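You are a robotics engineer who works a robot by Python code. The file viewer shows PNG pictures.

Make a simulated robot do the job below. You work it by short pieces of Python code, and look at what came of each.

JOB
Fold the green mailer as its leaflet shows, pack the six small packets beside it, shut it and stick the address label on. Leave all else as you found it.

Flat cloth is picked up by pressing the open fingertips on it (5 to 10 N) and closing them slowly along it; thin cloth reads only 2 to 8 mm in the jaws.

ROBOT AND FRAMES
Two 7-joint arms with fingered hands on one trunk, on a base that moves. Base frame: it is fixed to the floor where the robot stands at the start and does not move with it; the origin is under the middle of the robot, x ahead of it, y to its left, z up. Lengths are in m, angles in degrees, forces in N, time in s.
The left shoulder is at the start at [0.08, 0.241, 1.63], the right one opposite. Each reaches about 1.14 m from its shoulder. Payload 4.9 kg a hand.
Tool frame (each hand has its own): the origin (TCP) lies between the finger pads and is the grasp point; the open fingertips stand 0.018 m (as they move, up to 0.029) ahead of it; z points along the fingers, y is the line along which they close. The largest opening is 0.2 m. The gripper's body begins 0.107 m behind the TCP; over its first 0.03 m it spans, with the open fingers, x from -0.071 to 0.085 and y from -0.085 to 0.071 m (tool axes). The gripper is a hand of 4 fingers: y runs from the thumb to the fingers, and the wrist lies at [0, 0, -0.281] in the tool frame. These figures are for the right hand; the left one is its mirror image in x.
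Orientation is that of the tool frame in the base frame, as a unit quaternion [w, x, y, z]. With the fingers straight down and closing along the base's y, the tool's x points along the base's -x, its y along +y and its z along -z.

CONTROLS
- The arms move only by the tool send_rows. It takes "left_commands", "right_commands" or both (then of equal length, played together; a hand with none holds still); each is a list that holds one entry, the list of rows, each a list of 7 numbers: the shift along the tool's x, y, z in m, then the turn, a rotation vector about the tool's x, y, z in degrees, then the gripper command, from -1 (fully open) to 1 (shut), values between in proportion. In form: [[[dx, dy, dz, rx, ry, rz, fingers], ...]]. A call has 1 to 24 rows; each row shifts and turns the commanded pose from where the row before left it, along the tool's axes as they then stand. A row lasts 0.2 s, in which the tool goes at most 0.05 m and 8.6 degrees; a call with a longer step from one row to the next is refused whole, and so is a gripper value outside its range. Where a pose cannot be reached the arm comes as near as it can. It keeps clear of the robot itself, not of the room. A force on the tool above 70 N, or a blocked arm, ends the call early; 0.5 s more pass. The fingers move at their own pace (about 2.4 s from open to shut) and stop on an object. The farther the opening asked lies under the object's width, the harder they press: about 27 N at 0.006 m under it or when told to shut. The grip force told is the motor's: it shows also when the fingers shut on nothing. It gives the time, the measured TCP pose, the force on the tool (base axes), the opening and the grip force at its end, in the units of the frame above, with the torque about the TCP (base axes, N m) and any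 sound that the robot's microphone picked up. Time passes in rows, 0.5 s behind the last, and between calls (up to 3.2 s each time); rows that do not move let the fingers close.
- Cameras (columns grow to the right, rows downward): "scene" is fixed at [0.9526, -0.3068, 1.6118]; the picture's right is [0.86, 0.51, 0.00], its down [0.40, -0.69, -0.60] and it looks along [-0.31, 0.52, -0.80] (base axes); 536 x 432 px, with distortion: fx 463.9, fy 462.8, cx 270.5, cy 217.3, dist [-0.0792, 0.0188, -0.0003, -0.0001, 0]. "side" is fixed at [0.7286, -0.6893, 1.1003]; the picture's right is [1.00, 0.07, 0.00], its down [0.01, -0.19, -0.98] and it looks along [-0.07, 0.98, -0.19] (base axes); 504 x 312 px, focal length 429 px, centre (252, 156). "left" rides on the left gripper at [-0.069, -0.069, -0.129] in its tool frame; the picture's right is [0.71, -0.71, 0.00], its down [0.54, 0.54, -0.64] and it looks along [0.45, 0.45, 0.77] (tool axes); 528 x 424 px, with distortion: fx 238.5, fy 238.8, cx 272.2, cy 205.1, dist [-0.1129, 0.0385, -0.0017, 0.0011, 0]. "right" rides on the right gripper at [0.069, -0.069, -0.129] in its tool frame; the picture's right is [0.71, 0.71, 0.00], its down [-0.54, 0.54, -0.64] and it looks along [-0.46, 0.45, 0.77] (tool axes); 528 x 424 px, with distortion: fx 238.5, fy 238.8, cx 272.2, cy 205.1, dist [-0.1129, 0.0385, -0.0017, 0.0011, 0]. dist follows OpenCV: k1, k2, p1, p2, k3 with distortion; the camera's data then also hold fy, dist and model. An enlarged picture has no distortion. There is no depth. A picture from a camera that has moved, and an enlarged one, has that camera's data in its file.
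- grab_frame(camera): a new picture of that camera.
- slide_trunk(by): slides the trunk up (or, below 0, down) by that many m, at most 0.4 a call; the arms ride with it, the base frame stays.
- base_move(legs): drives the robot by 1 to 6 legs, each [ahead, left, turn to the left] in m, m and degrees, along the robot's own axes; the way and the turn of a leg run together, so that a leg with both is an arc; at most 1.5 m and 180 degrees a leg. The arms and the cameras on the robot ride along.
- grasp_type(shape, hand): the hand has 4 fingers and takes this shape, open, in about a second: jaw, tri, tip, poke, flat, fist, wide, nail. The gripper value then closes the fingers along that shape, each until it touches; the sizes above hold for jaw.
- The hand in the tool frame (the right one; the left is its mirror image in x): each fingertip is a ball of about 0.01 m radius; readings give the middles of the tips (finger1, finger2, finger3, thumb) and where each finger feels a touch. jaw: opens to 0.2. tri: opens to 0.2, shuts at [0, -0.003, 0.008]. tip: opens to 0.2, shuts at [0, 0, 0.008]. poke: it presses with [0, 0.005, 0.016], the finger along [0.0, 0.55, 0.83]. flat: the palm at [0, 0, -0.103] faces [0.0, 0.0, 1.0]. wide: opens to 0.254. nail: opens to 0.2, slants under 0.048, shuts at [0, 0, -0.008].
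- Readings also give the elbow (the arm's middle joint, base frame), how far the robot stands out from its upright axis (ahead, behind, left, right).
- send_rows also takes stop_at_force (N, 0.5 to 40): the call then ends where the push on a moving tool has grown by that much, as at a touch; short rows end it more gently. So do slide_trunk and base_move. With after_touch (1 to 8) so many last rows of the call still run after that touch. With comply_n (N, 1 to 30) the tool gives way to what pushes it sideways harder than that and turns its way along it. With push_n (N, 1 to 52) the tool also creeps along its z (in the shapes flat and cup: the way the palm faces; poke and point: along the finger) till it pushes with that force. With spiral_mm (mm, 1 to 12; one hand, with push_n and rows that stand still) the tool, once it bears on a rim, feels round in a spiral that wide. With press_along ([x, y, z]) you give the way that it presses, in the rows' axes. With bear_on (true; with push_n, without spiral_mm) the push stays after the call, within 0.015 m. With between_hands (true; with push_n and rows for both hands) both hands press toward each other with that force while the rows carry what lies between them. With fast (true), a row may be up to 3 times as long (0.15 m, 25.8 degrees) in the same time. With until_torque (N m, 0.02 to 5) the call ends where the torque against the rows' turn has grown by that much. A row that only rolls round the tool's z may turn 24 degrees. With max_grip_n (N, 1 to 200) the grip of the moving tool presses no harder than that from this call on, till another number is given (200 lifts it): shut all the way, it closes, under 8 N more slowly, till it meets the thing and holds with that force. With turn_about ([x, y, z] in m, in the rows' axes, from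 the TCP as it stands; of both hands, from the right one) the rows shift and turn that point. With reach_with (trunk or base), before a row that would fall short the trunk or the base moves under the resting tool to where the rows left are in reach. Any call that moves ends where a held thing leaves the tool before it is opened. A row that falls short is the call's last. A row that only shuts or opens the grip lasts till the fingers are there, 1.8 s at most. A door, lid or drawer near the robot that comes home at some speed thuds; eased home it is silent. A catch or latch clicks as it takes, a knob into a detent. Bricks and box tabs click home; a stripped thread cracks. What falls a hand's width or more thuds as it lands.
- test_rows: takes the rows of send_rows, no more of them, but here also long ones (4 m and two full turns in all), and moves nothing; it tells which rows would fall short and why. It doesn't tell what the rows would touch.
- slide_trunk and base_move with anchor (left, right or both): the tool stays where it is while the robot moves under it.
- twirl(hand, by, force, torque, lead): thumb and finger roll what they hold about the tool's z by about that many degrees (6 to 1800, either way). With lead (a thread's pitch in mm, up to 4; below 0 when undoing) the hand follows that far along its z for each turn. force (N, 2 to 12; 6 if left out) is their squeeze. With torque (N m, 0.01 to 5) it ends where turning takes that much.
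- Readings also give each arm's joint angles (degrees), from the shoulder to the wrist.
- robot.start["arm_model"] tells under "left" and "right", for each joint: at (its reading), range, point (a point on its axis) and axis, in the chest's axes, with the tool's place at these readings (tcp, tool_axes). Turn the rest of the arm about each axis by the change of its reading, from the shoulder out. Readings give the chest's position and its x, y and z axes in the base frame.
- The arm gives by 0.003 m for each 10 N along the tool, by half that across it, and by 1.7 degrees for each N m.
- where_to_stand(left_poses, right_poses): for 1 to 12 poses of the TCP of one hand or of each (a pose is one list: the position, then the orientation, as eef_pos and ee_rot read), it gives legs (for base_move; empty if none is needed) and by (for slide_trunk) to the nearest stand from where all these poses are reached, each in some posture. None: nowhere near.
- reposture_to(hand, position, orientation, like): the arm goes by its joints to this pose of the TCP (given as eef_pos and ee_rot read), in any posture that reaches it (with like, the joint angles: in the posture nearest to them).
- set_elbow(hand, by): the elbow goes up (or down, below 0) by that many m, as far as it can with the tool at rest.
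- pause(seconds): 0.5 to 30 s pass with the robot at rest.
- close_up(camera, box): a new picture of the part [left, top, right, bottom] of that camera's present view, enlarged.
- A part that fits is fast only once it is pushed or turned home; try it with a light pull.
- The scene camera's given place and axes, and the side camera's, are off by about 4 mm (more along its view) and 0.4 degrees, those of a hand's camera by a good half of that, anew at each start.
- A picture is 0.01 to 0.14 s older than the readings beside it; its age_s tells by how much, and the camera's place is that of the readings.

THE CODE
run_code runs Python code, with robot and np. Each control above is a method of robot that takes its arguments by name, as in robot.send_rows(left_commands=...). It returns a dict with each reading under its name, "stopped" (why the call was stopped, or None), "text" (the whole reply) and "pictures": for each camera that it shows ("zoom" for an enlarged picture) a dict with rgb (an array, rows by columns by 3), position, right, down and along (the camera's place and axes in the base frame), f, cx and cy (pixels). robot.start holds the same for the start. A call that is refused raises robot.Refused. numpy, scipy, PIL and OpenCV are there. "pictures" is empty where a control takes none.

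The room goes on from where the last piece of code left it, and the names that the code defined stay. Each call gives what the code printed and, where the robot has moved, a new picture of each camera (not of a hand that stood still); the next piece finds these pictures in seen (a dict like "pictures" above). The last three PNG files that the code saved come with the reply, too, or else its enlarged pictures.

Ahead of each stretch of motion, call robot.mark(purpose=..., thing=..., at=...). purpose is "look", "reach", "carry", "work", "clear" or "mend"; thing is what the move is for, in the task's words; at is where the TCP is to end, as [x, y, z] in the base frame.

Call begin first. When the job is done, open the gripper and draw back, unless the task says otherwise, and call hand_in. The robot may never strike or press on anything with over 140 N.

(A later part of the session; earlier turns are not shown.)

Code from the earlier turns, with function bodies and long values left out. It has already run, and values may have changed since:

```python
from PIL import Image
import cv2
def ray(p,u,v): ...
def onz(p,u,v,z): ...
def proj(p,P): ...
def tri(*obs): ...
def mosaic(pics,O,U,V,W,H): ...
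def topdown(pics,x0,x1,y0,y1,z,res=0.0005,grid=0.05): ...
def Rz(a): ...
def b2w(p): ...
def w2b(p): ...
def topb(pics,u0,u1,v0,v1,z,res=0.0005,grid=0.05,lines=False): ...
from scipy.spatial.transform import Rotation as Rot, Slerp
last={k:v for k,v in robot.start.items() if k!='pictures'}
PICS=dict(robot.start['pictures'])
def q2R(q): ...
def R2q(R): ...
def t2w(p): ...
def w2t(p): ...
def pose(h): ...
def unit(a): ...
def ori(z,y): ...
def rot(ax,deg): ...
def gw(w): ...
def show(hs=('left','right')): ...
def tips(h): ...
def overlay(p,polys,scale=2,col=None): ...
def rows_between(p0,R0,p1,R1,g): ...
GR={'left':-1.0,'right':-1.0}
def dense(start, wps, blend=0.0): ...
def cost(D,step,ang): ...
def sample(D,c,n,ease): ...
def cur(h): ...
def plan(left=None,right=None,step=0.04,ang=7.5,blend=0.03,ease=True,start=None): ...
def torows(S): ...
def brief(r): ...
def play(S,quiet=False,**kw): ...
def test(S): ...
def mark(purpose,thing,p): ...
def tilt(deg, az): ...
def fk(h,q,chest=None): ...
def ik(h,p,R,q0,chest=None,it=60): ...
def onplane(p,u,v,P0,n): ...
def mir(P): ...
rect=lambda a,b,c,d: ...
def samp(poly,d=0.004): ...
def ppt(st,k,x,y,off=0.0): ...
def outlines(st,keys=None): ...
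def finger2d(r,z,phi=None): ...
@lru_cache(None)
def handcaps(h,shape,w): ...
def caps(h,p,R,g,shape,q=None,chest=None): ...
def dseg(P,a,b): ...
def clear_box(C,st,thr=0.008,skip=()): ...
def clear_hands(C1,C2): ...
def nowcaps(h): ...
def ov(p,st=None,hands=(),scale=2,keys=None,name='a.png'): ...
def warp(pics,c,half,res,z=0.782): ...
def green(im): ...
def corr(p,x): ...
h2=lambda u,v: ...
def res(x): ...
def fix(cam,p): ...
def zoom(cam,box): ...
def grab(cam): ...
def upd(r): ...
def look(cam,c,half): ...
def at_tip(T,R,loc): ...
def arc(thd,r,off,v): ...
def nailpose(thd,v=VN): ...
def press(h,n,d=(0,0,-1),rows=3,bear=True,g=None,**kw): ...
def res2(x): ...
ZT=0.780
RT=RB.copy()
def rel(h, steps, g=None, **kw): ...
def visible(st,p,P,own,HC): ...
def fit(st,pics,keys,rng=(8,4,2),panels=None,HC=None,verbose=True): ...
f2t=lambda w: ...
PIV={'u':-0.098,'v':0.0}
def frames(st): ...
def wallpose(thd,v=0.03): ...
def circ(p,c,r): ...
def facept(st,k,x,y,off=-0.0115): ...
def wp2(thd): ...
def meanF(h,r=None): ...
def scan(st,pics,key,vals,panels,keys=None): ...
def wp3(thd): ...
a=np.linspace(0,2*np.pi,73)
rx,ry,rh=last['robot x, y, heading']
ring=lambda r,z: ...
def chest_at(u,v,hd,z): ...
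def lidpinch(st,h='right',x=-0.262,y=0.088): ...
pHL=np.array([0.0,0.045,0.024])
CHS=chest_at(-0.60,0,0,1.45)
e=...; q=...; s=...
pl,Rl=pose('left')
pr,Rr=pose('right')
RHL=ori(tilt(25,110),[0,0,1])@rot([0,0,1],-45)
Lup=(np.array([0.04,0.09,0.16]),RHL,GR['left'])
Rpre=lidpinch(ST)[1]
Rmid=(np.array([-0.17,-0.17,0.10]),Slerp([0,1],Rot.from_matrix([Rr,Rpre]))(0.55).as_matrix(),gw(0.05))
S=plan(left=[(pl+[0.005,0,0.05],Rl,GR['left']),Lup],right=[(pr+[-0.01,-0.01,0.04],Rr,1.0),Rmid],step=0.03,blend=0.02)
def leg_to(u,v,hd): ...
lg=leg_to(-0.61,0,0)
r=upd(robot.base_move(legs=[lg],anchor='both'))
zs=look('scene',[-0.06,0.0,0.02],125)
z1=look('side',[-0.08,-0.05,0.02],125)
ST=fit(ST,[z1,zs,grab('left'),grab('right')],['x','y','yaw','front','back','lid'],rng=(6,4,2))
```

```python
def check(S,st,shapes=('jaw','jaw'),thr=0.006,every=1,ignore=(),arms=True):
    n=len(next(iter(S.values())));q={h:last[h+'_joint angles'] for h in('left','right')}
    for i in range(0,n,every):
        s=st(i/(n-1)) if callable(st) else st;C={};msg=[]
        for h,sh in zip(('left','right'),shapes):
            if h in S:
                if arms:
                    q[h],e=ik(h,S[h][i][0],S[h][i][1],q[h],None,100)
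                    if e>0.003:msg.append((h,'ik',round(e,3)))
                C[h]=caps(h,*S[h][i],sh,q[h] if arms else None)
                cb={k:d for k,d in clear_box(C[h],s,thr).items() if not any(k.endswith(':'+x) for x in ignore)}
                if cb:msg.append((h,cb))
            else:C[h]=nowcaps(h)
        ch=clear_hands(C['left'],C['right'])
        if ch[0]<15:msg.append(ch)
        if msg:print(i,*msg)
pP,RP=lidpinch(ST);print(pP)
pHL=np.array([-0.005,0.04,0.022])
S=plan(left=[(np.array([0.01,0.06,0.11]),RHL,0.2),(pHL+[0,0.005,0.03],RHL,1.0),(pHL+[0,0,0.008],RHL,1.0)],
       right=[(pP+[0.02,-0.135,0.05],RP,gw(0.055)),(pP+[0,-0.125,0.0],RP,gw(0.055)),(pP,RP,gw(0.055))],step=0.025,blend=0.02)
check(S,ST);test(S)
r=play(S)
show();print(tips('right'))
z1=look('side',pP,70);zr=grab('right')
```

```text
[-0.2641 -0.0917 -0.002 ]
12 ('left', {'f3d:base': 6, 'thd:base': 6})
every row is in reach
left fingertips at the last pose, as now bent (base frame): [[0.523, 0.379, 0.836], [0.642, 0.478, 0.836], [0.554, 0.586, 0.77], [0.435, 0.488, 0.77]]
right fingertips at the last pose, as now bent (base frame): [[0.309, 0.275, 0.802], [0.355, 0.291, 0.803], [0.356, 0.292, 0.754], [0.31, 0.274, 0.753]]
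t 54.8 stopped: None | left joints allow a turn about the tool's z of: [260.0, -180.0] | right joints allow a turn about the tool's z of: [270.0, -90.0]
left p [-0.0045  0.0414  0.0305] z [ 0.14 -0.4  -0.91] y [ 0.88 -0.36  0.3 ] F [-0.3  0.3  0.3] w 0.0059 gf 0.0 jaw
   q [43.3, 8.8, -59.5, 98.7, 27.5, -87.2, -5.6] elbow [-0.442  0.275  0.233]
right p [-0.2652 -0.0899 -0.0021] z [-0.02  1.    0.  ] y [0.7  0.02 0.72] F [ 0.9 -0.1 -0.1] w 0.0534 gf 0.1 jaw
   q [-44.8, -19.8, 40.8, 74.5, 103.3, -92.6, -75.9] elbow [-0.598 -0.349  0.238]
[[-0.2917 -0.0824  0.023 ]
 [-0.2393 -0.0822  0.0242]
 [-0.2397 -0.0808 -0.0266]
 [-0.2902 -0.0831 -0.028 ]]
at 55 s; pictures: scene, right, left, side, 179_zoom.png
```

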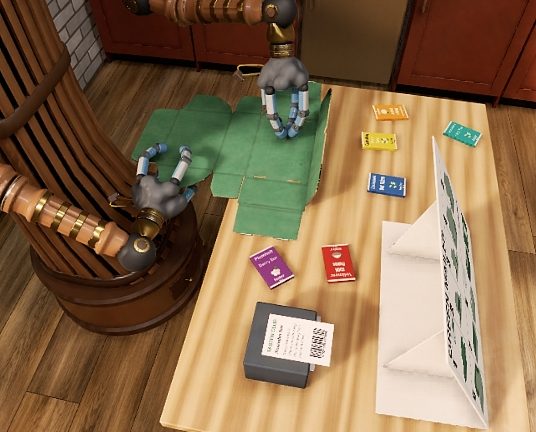

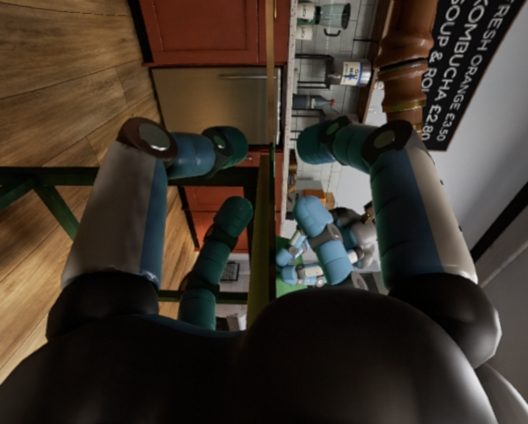

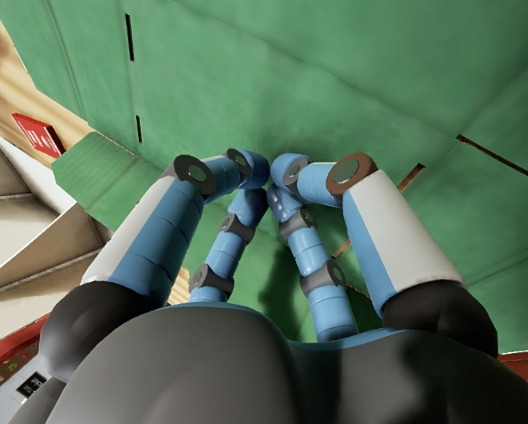

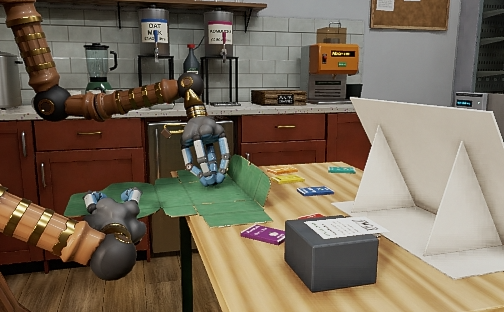

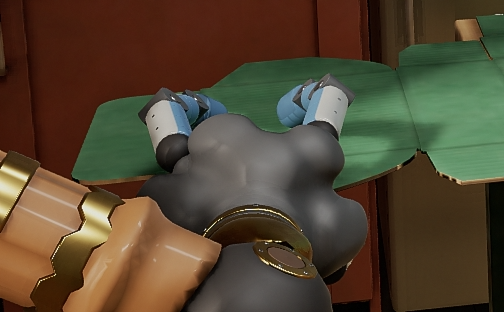

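```python
mark('work','back wall of the green mailer',lidpinch({**ST,'back':50})[0])
r=press('left',16,rows=4)
def grip(h,g,rows=3,**kw):
    r=upd(robot.send_rows(**{h+'_commands':[[[0,0,0,0,0,0,g]]*rows]},**kw));GR[h]=g;brief(r);return r
r=grip('right',1.0,rows=1,max_grip_n=20)
show();print(tips('right'))
def rel_grip(h,k,st):
    p,R=pose(h);Rp,t=frames(st)[k];return Rp.T@(p-t),Rp.T@R
def follow(G,k,st,g=1.0):
    Rp,t=frames(st)[k];return Rp@G[0]+t,Rp@G[1],g
GP=rel_grip('right','lid',{**ST,'lid':0});print(GP[0])
r=play(plan(right=[follow(GP,'lid',{**ST,'lid':0,'back':t}) for t in range(4,51,4)],step=0.014,ang=5,blend=0.004))
show()
zs=look('scene',[-0.06,0.0,0.05],125);z1=look('side',[-0.08,-0.05,0.08],125)
s=fit({**ST,'back':48},[z1,zs,grab('left')],['x','y','yaw','front','back','lid'],rng=(8,4,2));ov(zs,s)
```

```text
t 55.8 stopped: None | left_mean force: [-3.85, -0.73, 9.63] | left_still pressing with: 16 | right_mean force: [-0.1, -0.06, 0.56] | left joints allow a turn about the tool's z of: [260.0, -180.0]
t 58.3 stopped: None | left_mean force: [-5.67, -1.57, 15.3] | left_still pressing with: 16 | right_mean force: [0.01, 0.52, 0.14] | right_touch: [[0.0066, -0.0017, 0.0074], [-0.001, 0.0064, 0.0064], [-0.0047, 0.0009, 0.0068], [0.0031, -0.0071, 0.0073]] | right joints allow a turn about the tool's z of: [270.0, -90.0]
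left p [-0.0059  0.041   0.024 ] z [ 0.14 -0.4  -0.91] y [ 0.88 -0.36  0.3 ] F [-5.1 -0.1 15.8] w 0.0 gf 26.9 jaw
   q [43.2, 8.8, -59.3, 97.9, 27.6, -86.7, -6.0] elbow [-0.442  0.274  0.233]
right p [-0.2653 -0.0888 -0.0015] z [-0.02  1.    0.  ] y [0.69 0.01 0.72] F [ 1.4  2.9 -0.4] w 0.0086 gf 19.4 jaw
   q [-44.9, -19.6, 40.9, 74.4, 103.2, -92.6, -75.9] elbow [-0.598 -0.349  0.241]
[[-0.2736 -0.082   0.0061]
 [-0.2579 -0.0821  0.0068]
 [-0.2578 -0.0821 -0.0094]
 [-0.2735 -0.0817 -0.0103]]
[-0.2632 -0.085   0.0023]
t 61.4 stopped: None | left_still pressing with: 16 | right_touch: [[0.0061, -0.0008, 0.0069], [-0.0001, 0.0065, 0.0073], [-0.0059, 0.0023, 0.0075], [0.0021, -0.0076, 0.0073]] | right joints allow a turn about the tool's z of: [210.0, -160.0]
left p [-0.0054  0.0412  0.0256] z [ 0.14 -0.4  -0.9 ] y [ 0.88 -0.36  0.3 ] F [-1.4 -0.5 15.7] w 0.0 gf 26.5 jaw
   q [43.2, 8.8, -59.3, 97.9, 27.6, -86.5, -6.1] elbow [-0.441  0.273  0.232]
right p [-0.2019 -0.0879  0.1403] z [-0.02  1.   -0.  ] y [ 1.    0.02 -0.05] F [-1.6 -1.  -1.3] w 0.0079 gf 20.4 jaw
   q [-49.9, -22.1, 47.4, 95.9, 106.3, -89.1, -6.0] elbow [-0.599 -0.374  0.244]
{'x': -1.1, 'y': 1.0, 'yaw': 1.8, 'front': 70.8, 'back': 43.2, 'lid': 6.9} n 975 med 0.73
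at 61 s; pictures: scene, right, left, side, a.png
```

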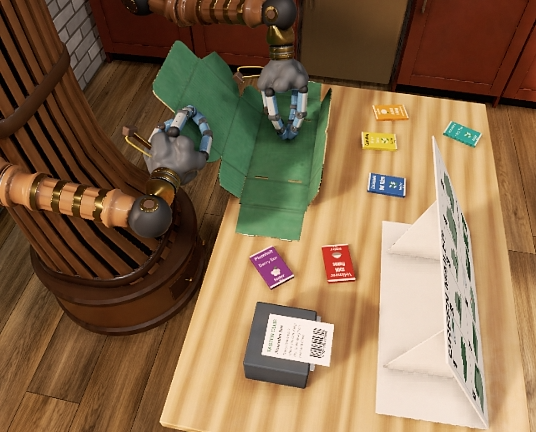

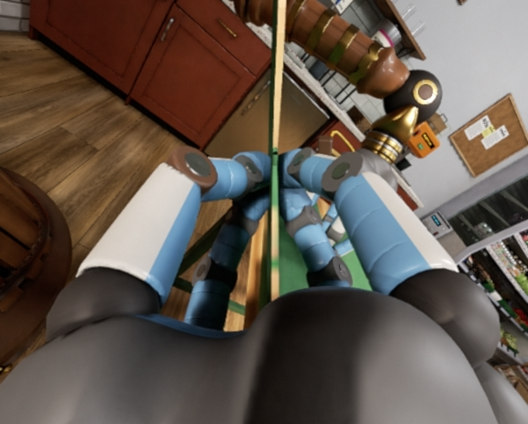

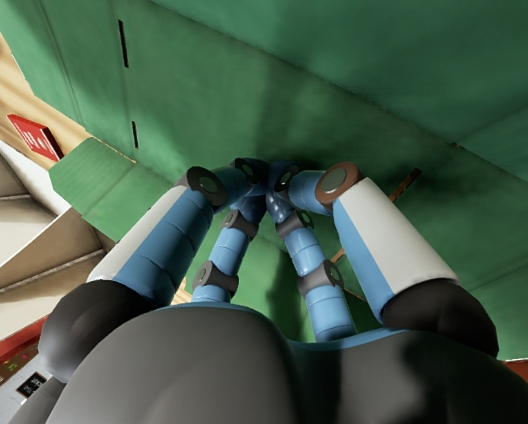

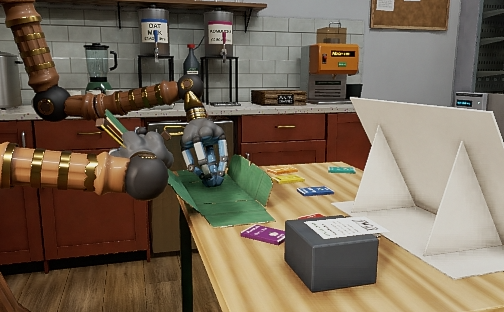

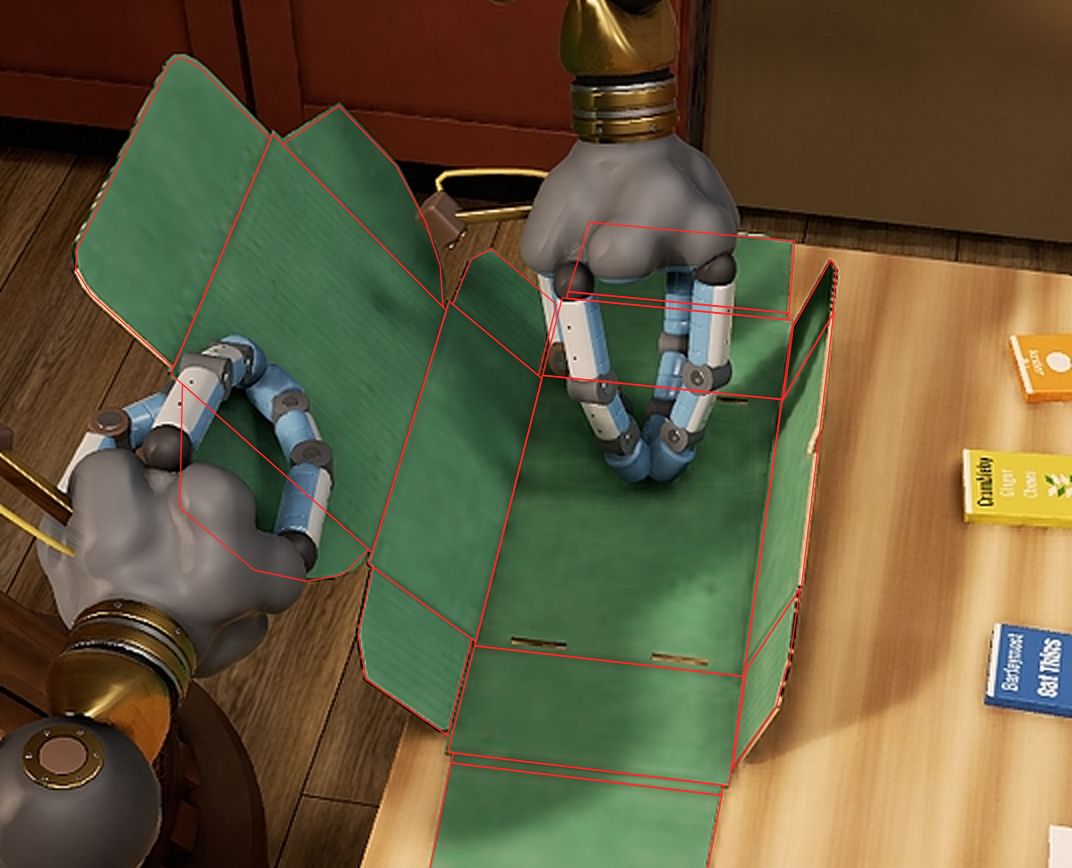

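```python
ST=s
def cone(lean,az,roll=-45): return ori(tilt(lean,az),[0,0,1])@rot([0,0,1],roll)
pl,Rl=pose('left')
RE=cone(55,90);Lwait=(np.array([-0.03,0.255,0.075]),RE,1.0)
S=plan(left=[(pl+[0,0.01,0.05],Rl,1.0),(np.array([-0.01,0.17,0.10]),cone(42,98),1.0),Lwait],step=0.03,blend=0.02)
check(S,ST,ignore=('base','table'))
mark('clear','base of the green mailer',Lwait[0]);r=play(S)
S0b={**ST,'lid':0,'back':48};GP=rel_grip('right','lid',S0b);print(GP[0])
S=plan(right=[follow(GP,'lid',{**S0b,'back':t}) for t in range(52,133,4)],step=0.02,ang=6.5,blend=0.004)
check(S,lambda f:{**S0b,'back':48+84*f},ignore=('lid',),every=2)
mark('work','back wall of the green mailer',S['right'][-1][0]);r=play(S)
show();print(last['right_wrist_torque'])
zs=look('scene',[0.0,0.0,0.05],125);z1=look('side',[0.0,-0.05,0.08],125)
s=fit({**S0b,'back':130},[z1,zs,grab('left')],['x','y','yaw','front','back','lid'],rng=(8,4,2));ov(z1,s)
```

```text
t 64.6 stopped: None | right_touch: [[0.006, -0.001, 0.0067], [-0.0006, 0.0073, 0.0067], [-0.0057, 0.0028, 0.0069], [0.0039, -0.0079, 0.0075]] | left joints allow a turn about the tool's z of: [120.0, -220.0]
[-0.2645 -0.0832 -0.0005]
2 ('right', {'f1m:dR': 0, 'f1d:dR': 3, 'f2m:dR': 2, 'f2d:dR': 4})
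4 ('right', {'f1m:dR': 3, 'f1d:dR': 5, 'f2m:dR': 4, 'f2d:dR': 5})
6 ('right', {'f1m:dR': 5, 'f2m:dR': 6})
12 ('right', {'thm:dR': 6})
14 ('right', {'f3m:dR': 4, 'f3d:dR': 6, 'thm:dR': 3, 'thd:dR': 5})
t 68.1 stopped: None | right_touch: [[0.0061, -0.0006, 0.0068], [-0.0014, 0.0063, 0.0066], [-0.0049, 0.0019, 0.0075], [0.004, -0.0081, 0.0071]] | right joints allow a turn about the tool's z of: [100.0, -240.0]
left p [-0.0297  0.255   0.0676] z [-0.   -0.82 -0.57] y [ 0.71 -0.41  0.58] F [-1.1 -0.6  0.1] w 0.0 gf 27.0 jaw
   q [60.5, 16.7, -44.8, 80.9, 66.1, -104.8, -52.4] elbow [-0.426  0.36   0.251]
right p [ 0.0483 -0.0813  0.1402] z [-0.03  1.   -0.02] y [ 0.05 -0.02 -1.  ] F [-0.5 -1.   1.1] w 0.009 gf 19.4 jaw
   q [-11.7, 24.1, 39.2, 58.0, 68.1, -112.4, 72.9] elbow [-0.316 -0.226  0.277]
[0.01, -0.11, 0.07]
{'x': -3.2, 'y': 0.5, 'yaw': 3.2, 'front': 69.4, 'back': 138.2, 'lid': -12.5} n 442 med 0.59
at 68 s; pictures: scene, right, left, side, a.png
```

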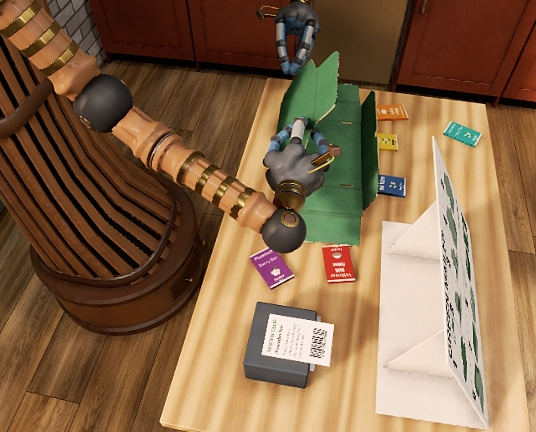

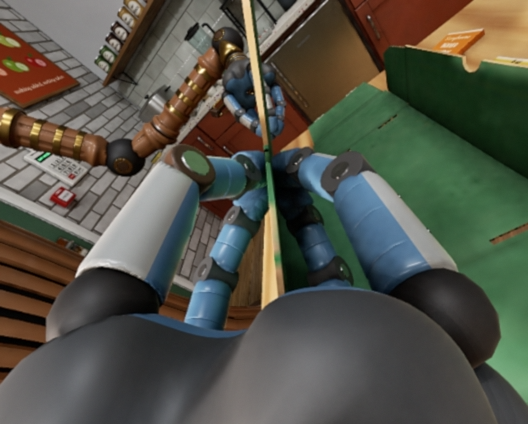

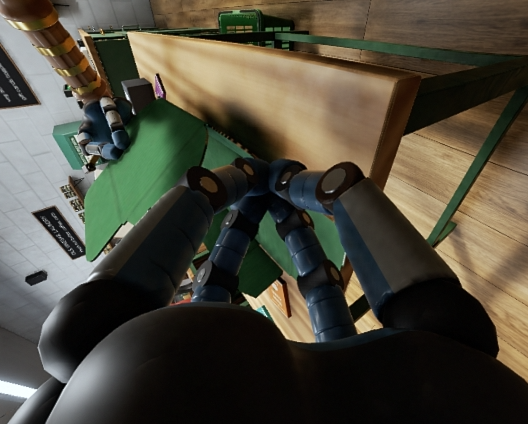

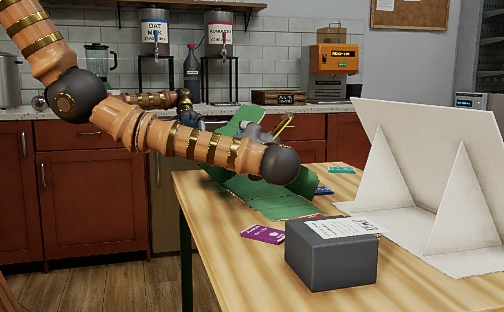

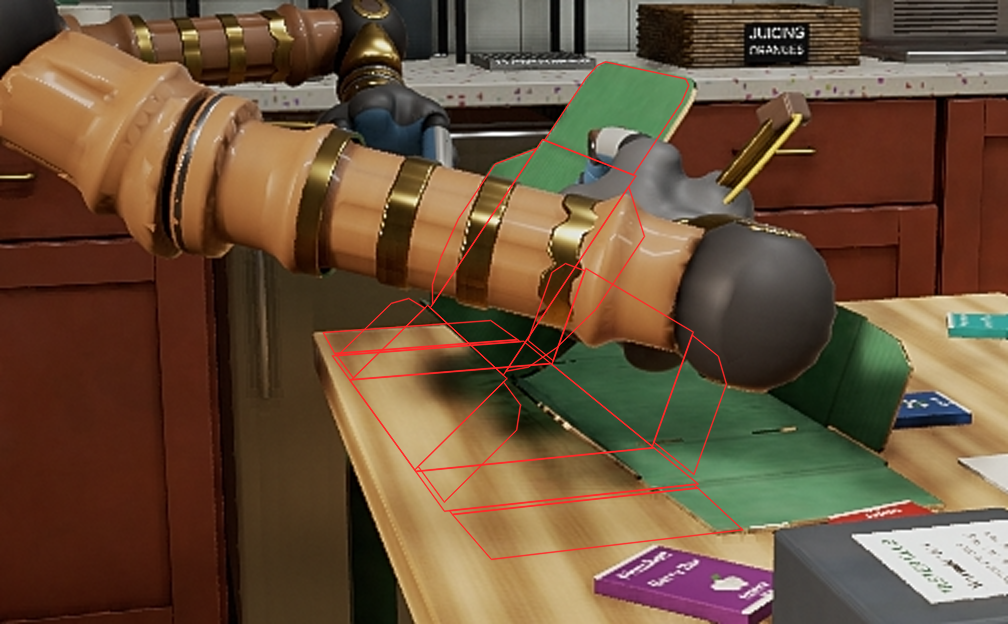

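```python
zs=look('scene',[0.08,0.0,0.03],100);z1=look('side',[0.08,-0.05,0.04],100);Lp=grab('left');Rp_=grab('right')
Image.fromarray(cv2.resize(zs['rgb'],None,fx=2,fy=2,interpolation=cv2.INTER_CUBIC)).save('a.png')
Image.fromarray(cv2.resize(z1['rgb'],None,fx=2,fy=2,interpolation=cv2.INTER_CUBIC)).save('b.png')
zL=look('left',[0.0,0.1,0.05],130);Image.fromarray(cv2.resize(zL['rgb'],None,fx=2,fy=2,interpolation=cv2.INTER_CUBIC)).save('c.png')
```

```text
at 68 s; pictures: a.png, b.png, c.png
```

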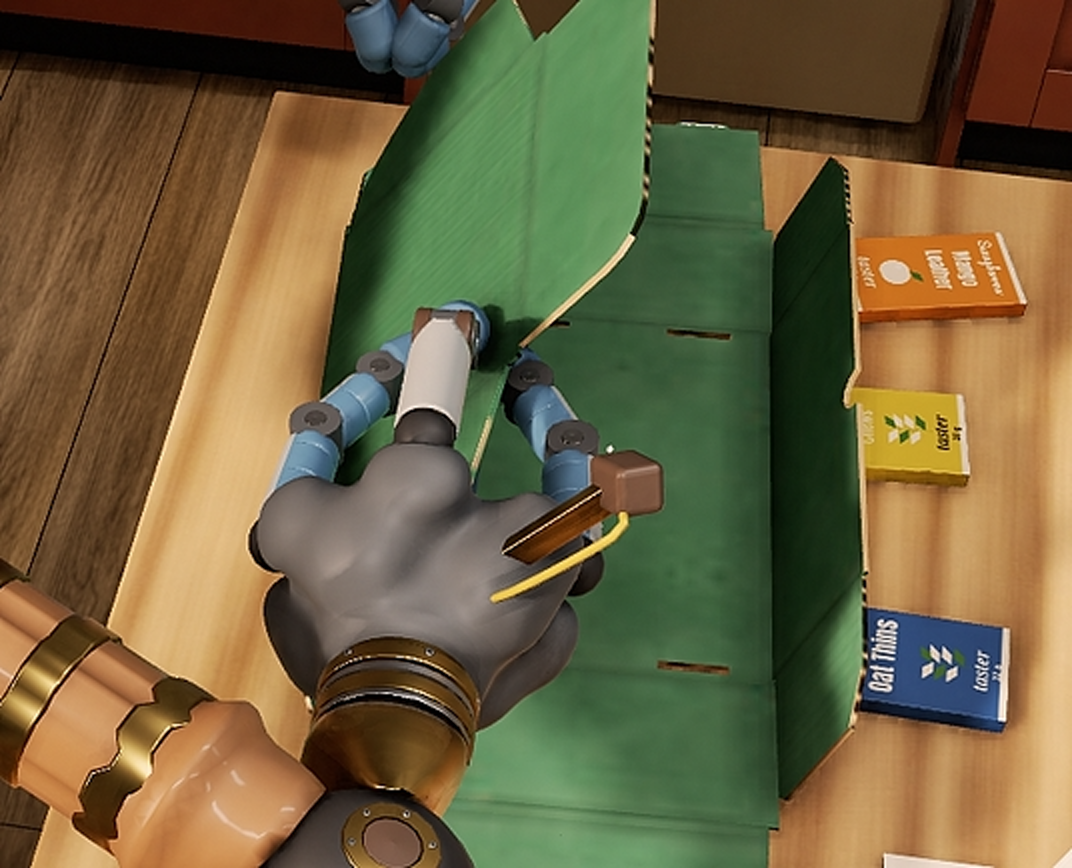

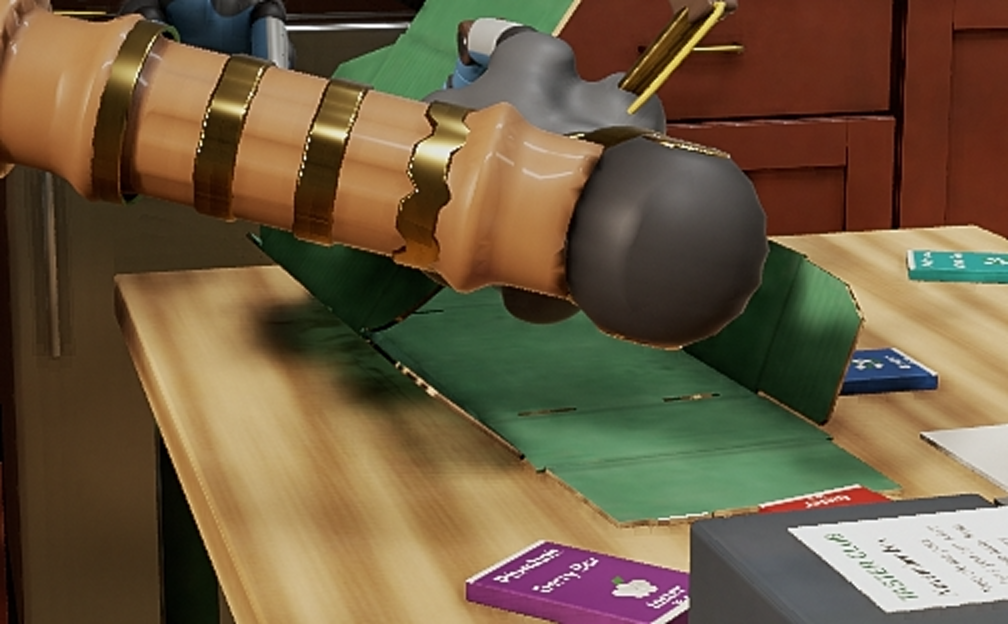

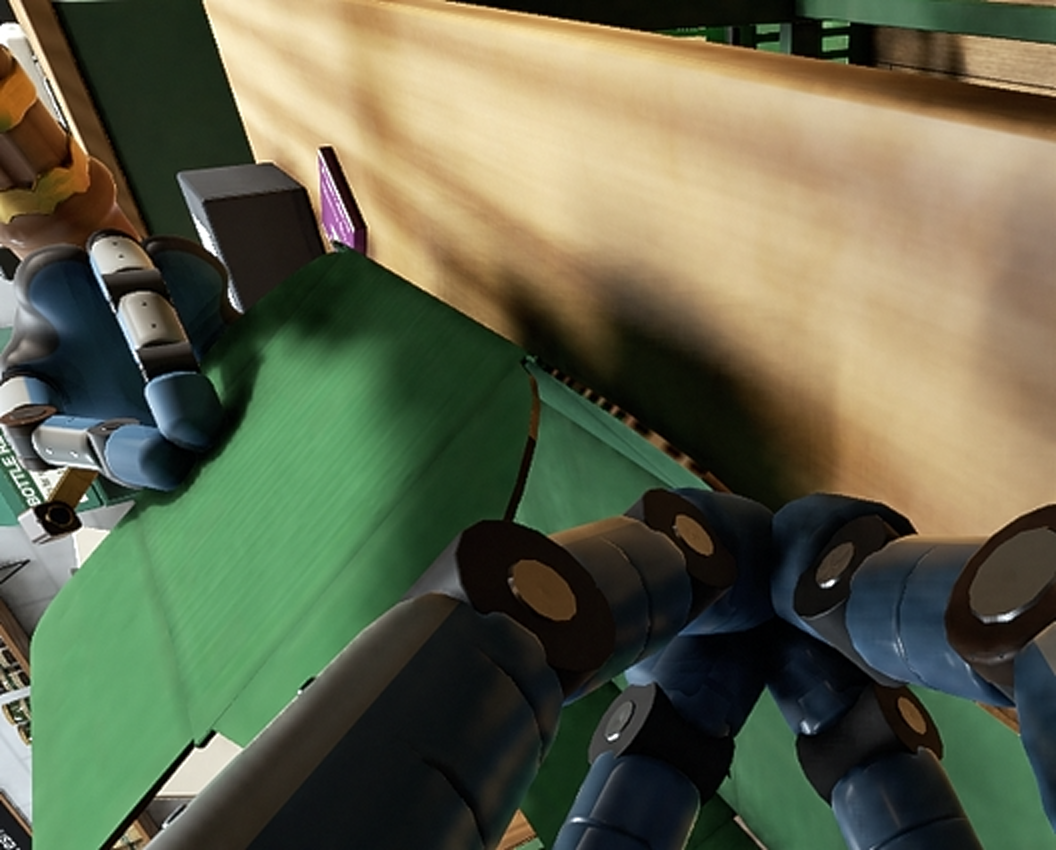

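```python
Xf=w2t(onz(zs,697/2,333/2,ZT+0.003));Xr=w2t(onz(zs,692/2,667/2,ZT+0.003));print(Xf,Xr)
yw=np.degrees(np.arctan2(-(Xf-Xr)[0],(Xf-Xr)[1]));c=(Xf+Xr)/2-Rz(np.radians(yw))@[0.0405,0,0]
s={**ST,'x':c[0],'y':c[1],'yaw':yw,'back':45,'lid':84}
s=fit(s,[z1,zs,Lp,Rp_,zL],['x','y','yaw','front','back','lid','tuck'],rng=(10,6,4,2));ov(zs,s);ov(zL,s,name='b.png');ov(z1,s,name='c.png')
print(rel_grip('right','lid',s))
```

```text
[0.148  0.1221 0.003 ] [ 0.1649 -0.1009  0.003 ]
{'x': 116.4, 'y': 4.5, 'yaw': 4.3, 'front': 69.6, 'back': 39.2, 'lid': 85.9, 'tuck': 5.1} n 1424 med 0.69
(array([-0.2653, -0.0805,  0.0027]), array([[-0.6146,  0.7888, -0.0077],
       [-0.046 , -0.026 ,  0.9986],
       [ 0.7875,  0.6141,  0.0522]]))
at 68 s; pictures: a.png, b.png, c.png
```

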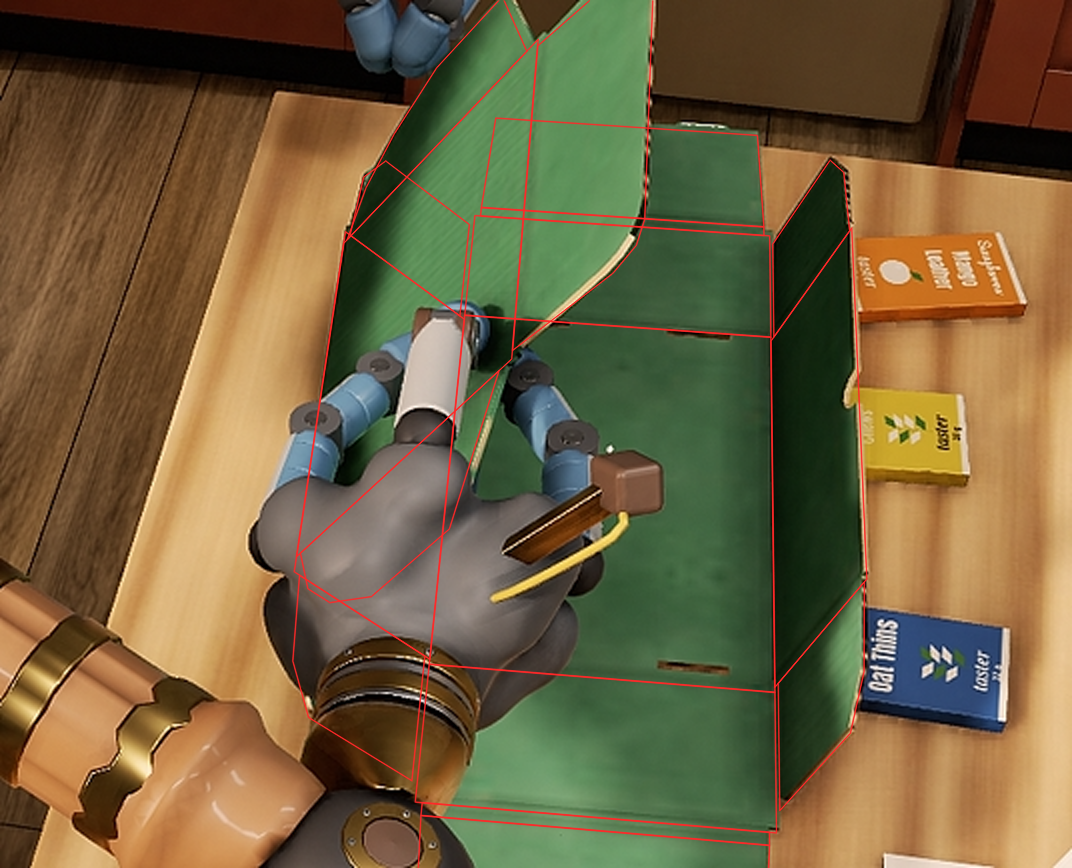

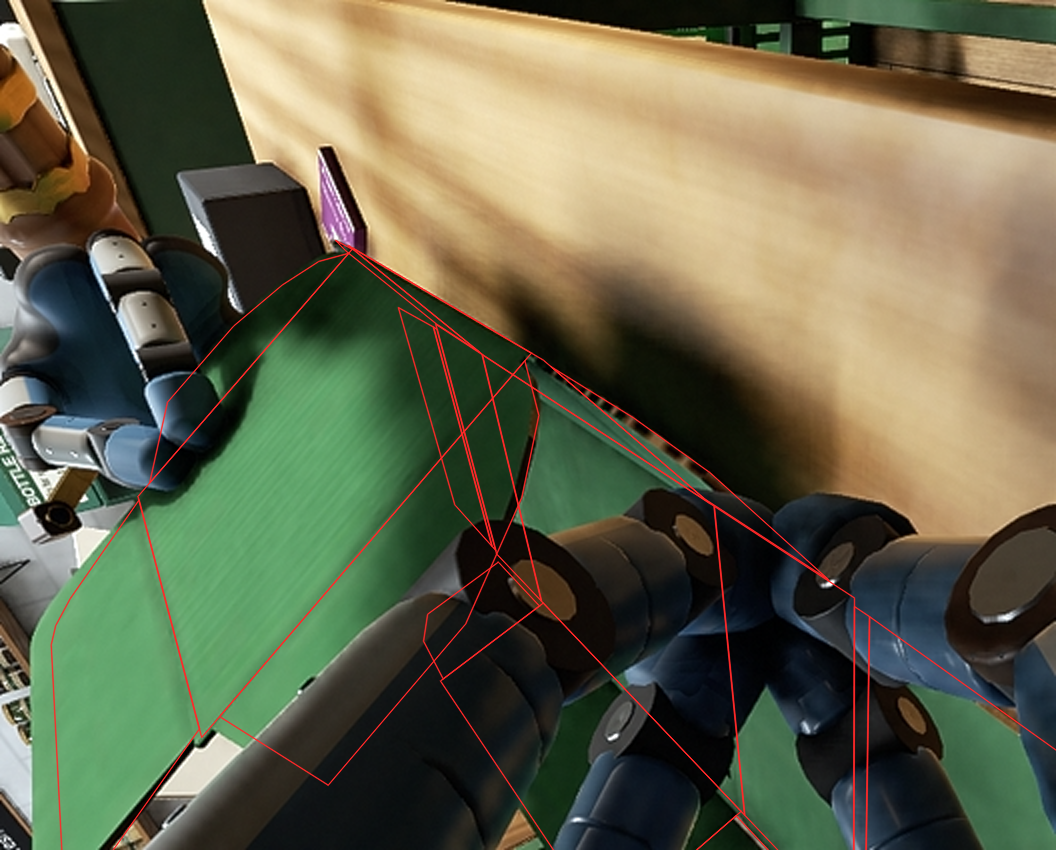

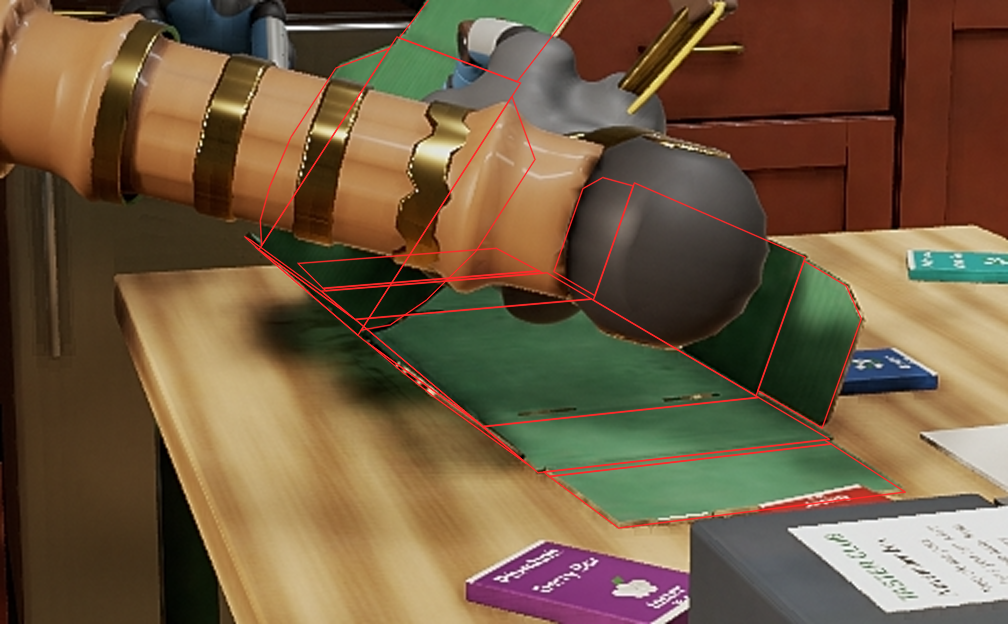

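```python
ST={**s,'tuck':0.0}
GP=(np.array([-0.2653,-0.0815,0.0015]),ori([0,1,0],[1,0,1]))
s1={**ST,'x':0.012,'y':0.027,'yaw':0.0,'back':41,'lid':49}
pR,RR=pose('right')
def lerp(a,b,f): return {k:a[k]+f*(b[k]-a[k]) for k in a}
W=[follow(GP,'lid',lerp(ST,s1,f)) for f in(0.25,0.5,0.75,1.0)]
print(pR,[w[0] for w in W])
pHL=np.array([0.035,0.25,0.024]);RHL=cone(48,90)
S=plan(right=W,left=[(pHL+[0,0.005,0.035],RHL,1.0)],step=0.014,ang=5,blend=0.01)
check(S,lambda f:lerp(ST,s1,f),ignore=('lid','dR'))
mark('mend','green mailer (draw it back to its place)',W[-1][0]);r=play(S)
r=upd(robot.pause(seconds=0.5));print(meanF('right',r),RT.T@np.array(r['right_wrist_torque']));show()
zs=look('scene',[0.0,0.0,0.05],125);z1=look('side',[0.0,-0.05,0.08],125)
s=scan(s1,[z1,zs,grab('left')],'x',np.arange(-0.01,0.06,0.002),['base','front','eFL','eFR','sR','iR','iL'])
s=fit(s,[z1,zs,PICS['left']],['x','y','yaw','front','back','lid'],rng=(10,6,4,2));ov(zs,s);ov(z1,s,name='b.png')
```

```text
[ 0.0483 -0.0813  0.1402] [array([ 0.0057, -0.0763,  0.1499]), array([-0.0371, -0.0696,  0.1566]), array([-0.0807, -0.0624,  0.1609]), array([-0.1246, -0.0545,  0.1626])]
1 ('right', {'thm:tuck': 4, 'thd:tuck': 5})
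t 72.2 stopped: None | right_touch: [[0.0047, -0.0006, 0.0072], [-0.002, 0.0069, 0.0064], [-0.0064, 0.003, 0.0066], [0.0046, -0.0078, 0.0066]] | left joints allow a turn about the tool's z of: [120.0, -220.0] | right joints allow a turn about the tool's z of: [130.0, -210.0]
[ 0.2349 -0.3265 -0.17  ] [-0.0393 -0.0816  0.03  ]
left p [0.0351 0.255  0.0606] z [ 0.   -0.74 -0.67] y [ 0.71 -0.47  0.53] F [ 0.1 -0.8 -0.1] w 0.0 gf 26.8 jaw
   q [51.8, 24.7, -45.2, 74.0, 65.0, -97.6, -49.5] elbow [-0.377  0.386  0.276]
right p [-0.1243 -0.0554  0.1622] z [-0.    1.    0.01] y [ 0.71  0.01 -0.71] F [ 0.2 -0.9 -0.5] w 0.0089 gf 20.5 jaw
   q [-21.4, -5.5, 31.0, 92.2, 92.8, -99.8, 42.4] elbow [-0.531 -0.268  0.221]
x best 0.032 score 0.082 median 0.04
{'x': 26.6, 'y': 35.8, 'yaw': 1.3, 'front': 64.6, 'back': 38.2, 'lid': 53.4} n 985 med 0.89
at 73 s; pictures: scene, right, left, side, a.png, b.png
```

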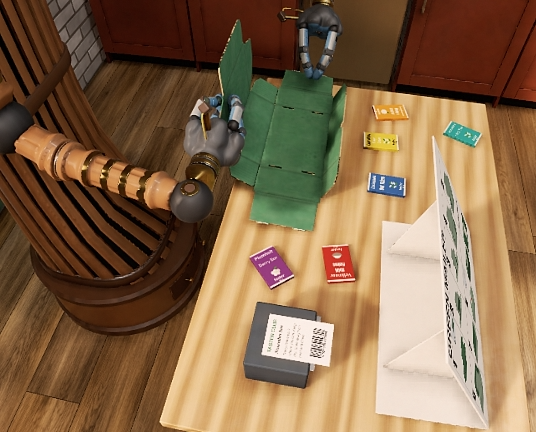

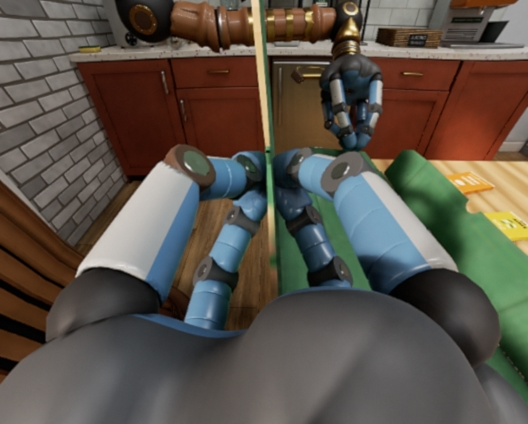

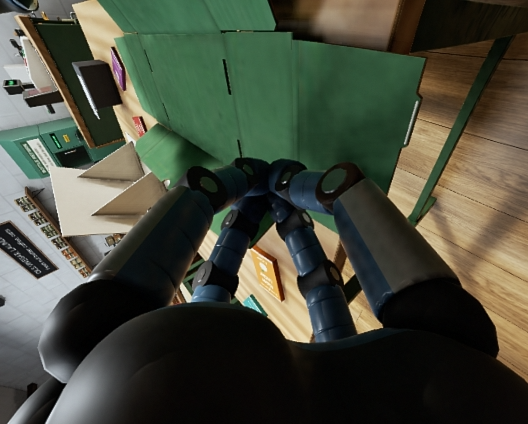

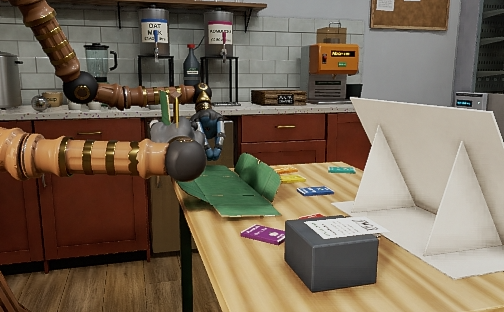

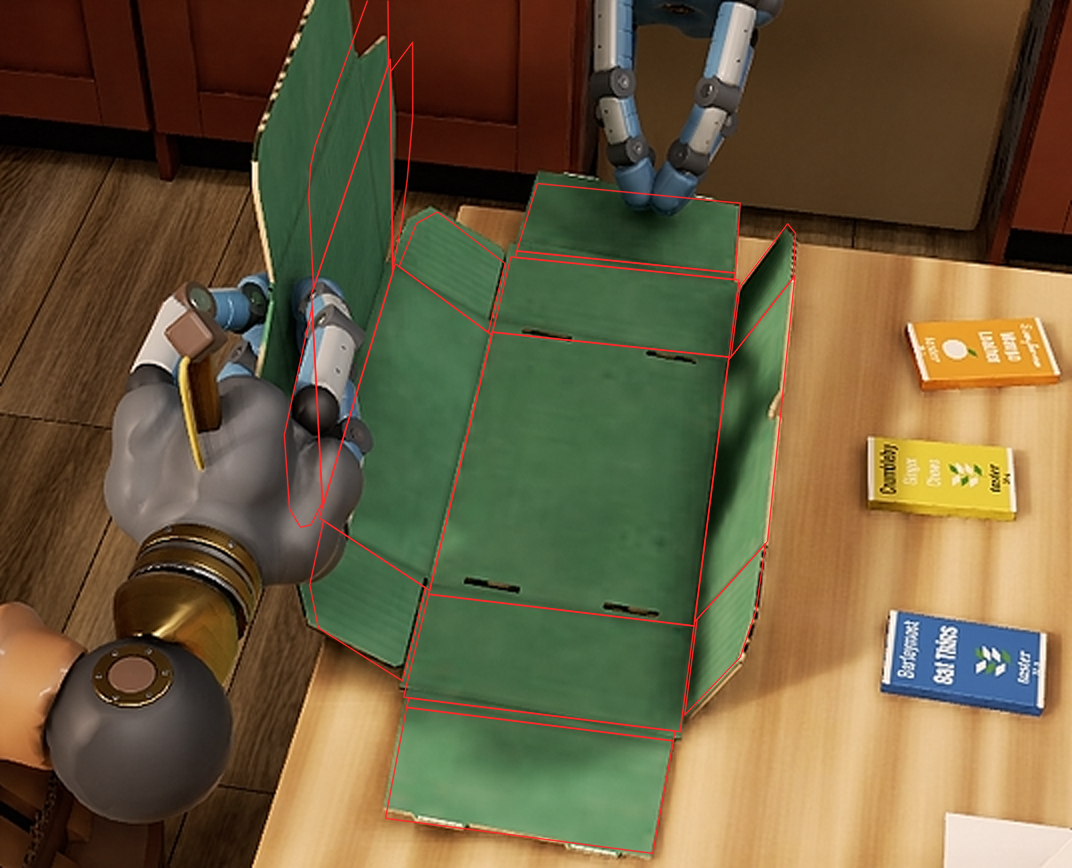

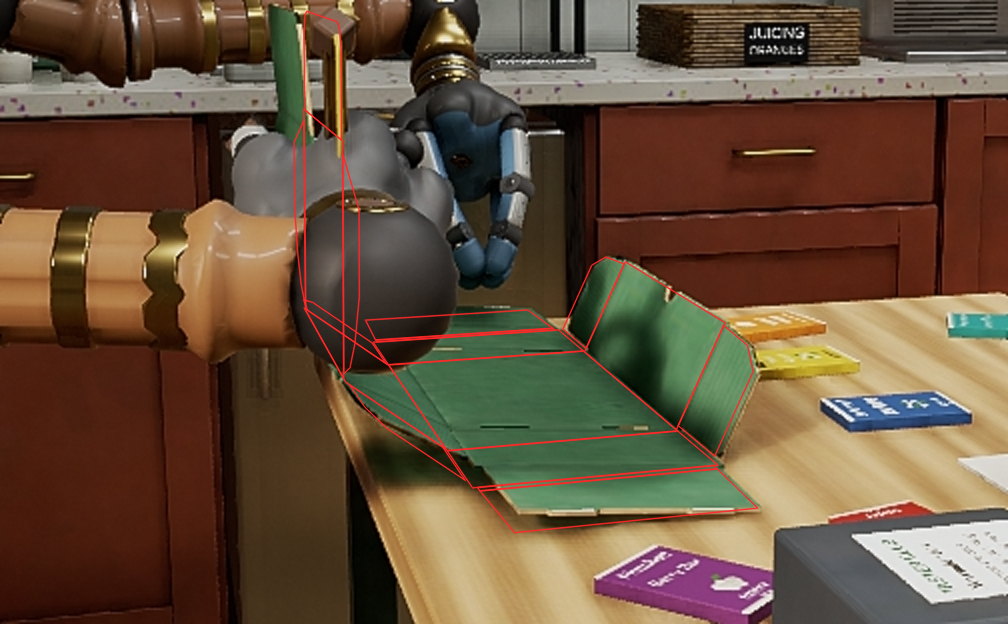

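```python
PIV['u']=0.10
s=fit({**s,'pitch':-4,'back':33,'lid':52,'front':70,'y':0.03},[z1,zs,PICS['left'],grab('right')],['x','y','yaw','pitch','front','back','lid'],rng=(10,6,4,2))
pHL=np.array([0.04,0.255,0.024])
mark('work','left side panel of the green mailer (hold it down)',pHL)
r=play(plan(left=[(pHL+[0,0,0.006],RHL,1.0)],step=0.012))
r=press('left',16,rows=5)
zs=look('scene',[0.0,0.0,0.05],125);z1=look('side',[0.0,-0.05,0.08],125)
s=fit({**s,'pitch':0,'back':s['back']+6},[z1,zs,grab('left'),grab('right')],['x','y','yaw','front','back','lid'],rng=(10,6,4,2));ov(zs,s)
show();print(rel_grip('right','lid',s))
```

```text
{'x': 27.1, 'y': 30.7, 'yaw': 1.2, 'pitch': -5.9, 'front': 70.8, 'back': 22.7, 'lid': 58.7} n 1501 med 0.66
t 74.0 stopped: None | right_touch: [[0.0054, -0.0008, 0.0067], [-0.0022, 0.0076, 0.0069], [-0.0067, 0.0032, 0.0065], [0.003, -0.0077, 0.0058]] | left joints allow a turn about the tool's z of: [120.0, -230.0]
t 75.5 stopped: None | left_mean force: [-1.44, -2.63, 8.66] | left_still pressing with: 16 | right_mean force: [0.26, 2.3, -2.31] | right_touch: [[0.0051, -0.001, 0.007], [-0.0023, 0.0077, 0.0071], [-0.0054, 0.0029, 0.0068], [0.0042, -0.0077, 0.0071]] | left joints allow a turn about the tool's z of: [120.0, -230.0]
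{'x': 27.6, 'y': 36.0, 'yaw': 1.6, 'front': 68.6, 'back': 29.2, 'lid': 56.4} n 909 med 0.57
left p [0.0384 0.2553 0.0224] z [-0.   -0.75 -0.67] y [ 0.71 -0.47  0.53] F [-4.6 -2.2 13.8] w 0.0 gf 27.3 jaw
   q [50.2, 26.4, -46.5, 66.4, 66.6, -93.3, -54.0] elbow [-0.363  0.394  0.283]
right p [-0.1242 -0.0539  0.1612] z [-0.    1.    0.01] y [ 0.71  0.01 -0.7 ] F [ 2.4  2.1 -1.8] w 0.0088 gf 19.9 jaw
   q [-21.5, -5.3, 30.9, 92.0, 92.6, -99.8, 42.0] elbow [-0.529 -0.265  0.221]
(array([-0.2774, -0.0856,  0.0025]), array([[-0.6541,  0.7564, -0.0034],
       [-0.0202, -0.013 ,  0.9997],
       [ 0.7561,  0.654 ,  0.0238]]))
at 76 s; pictures: scene, left, side, a.png
```

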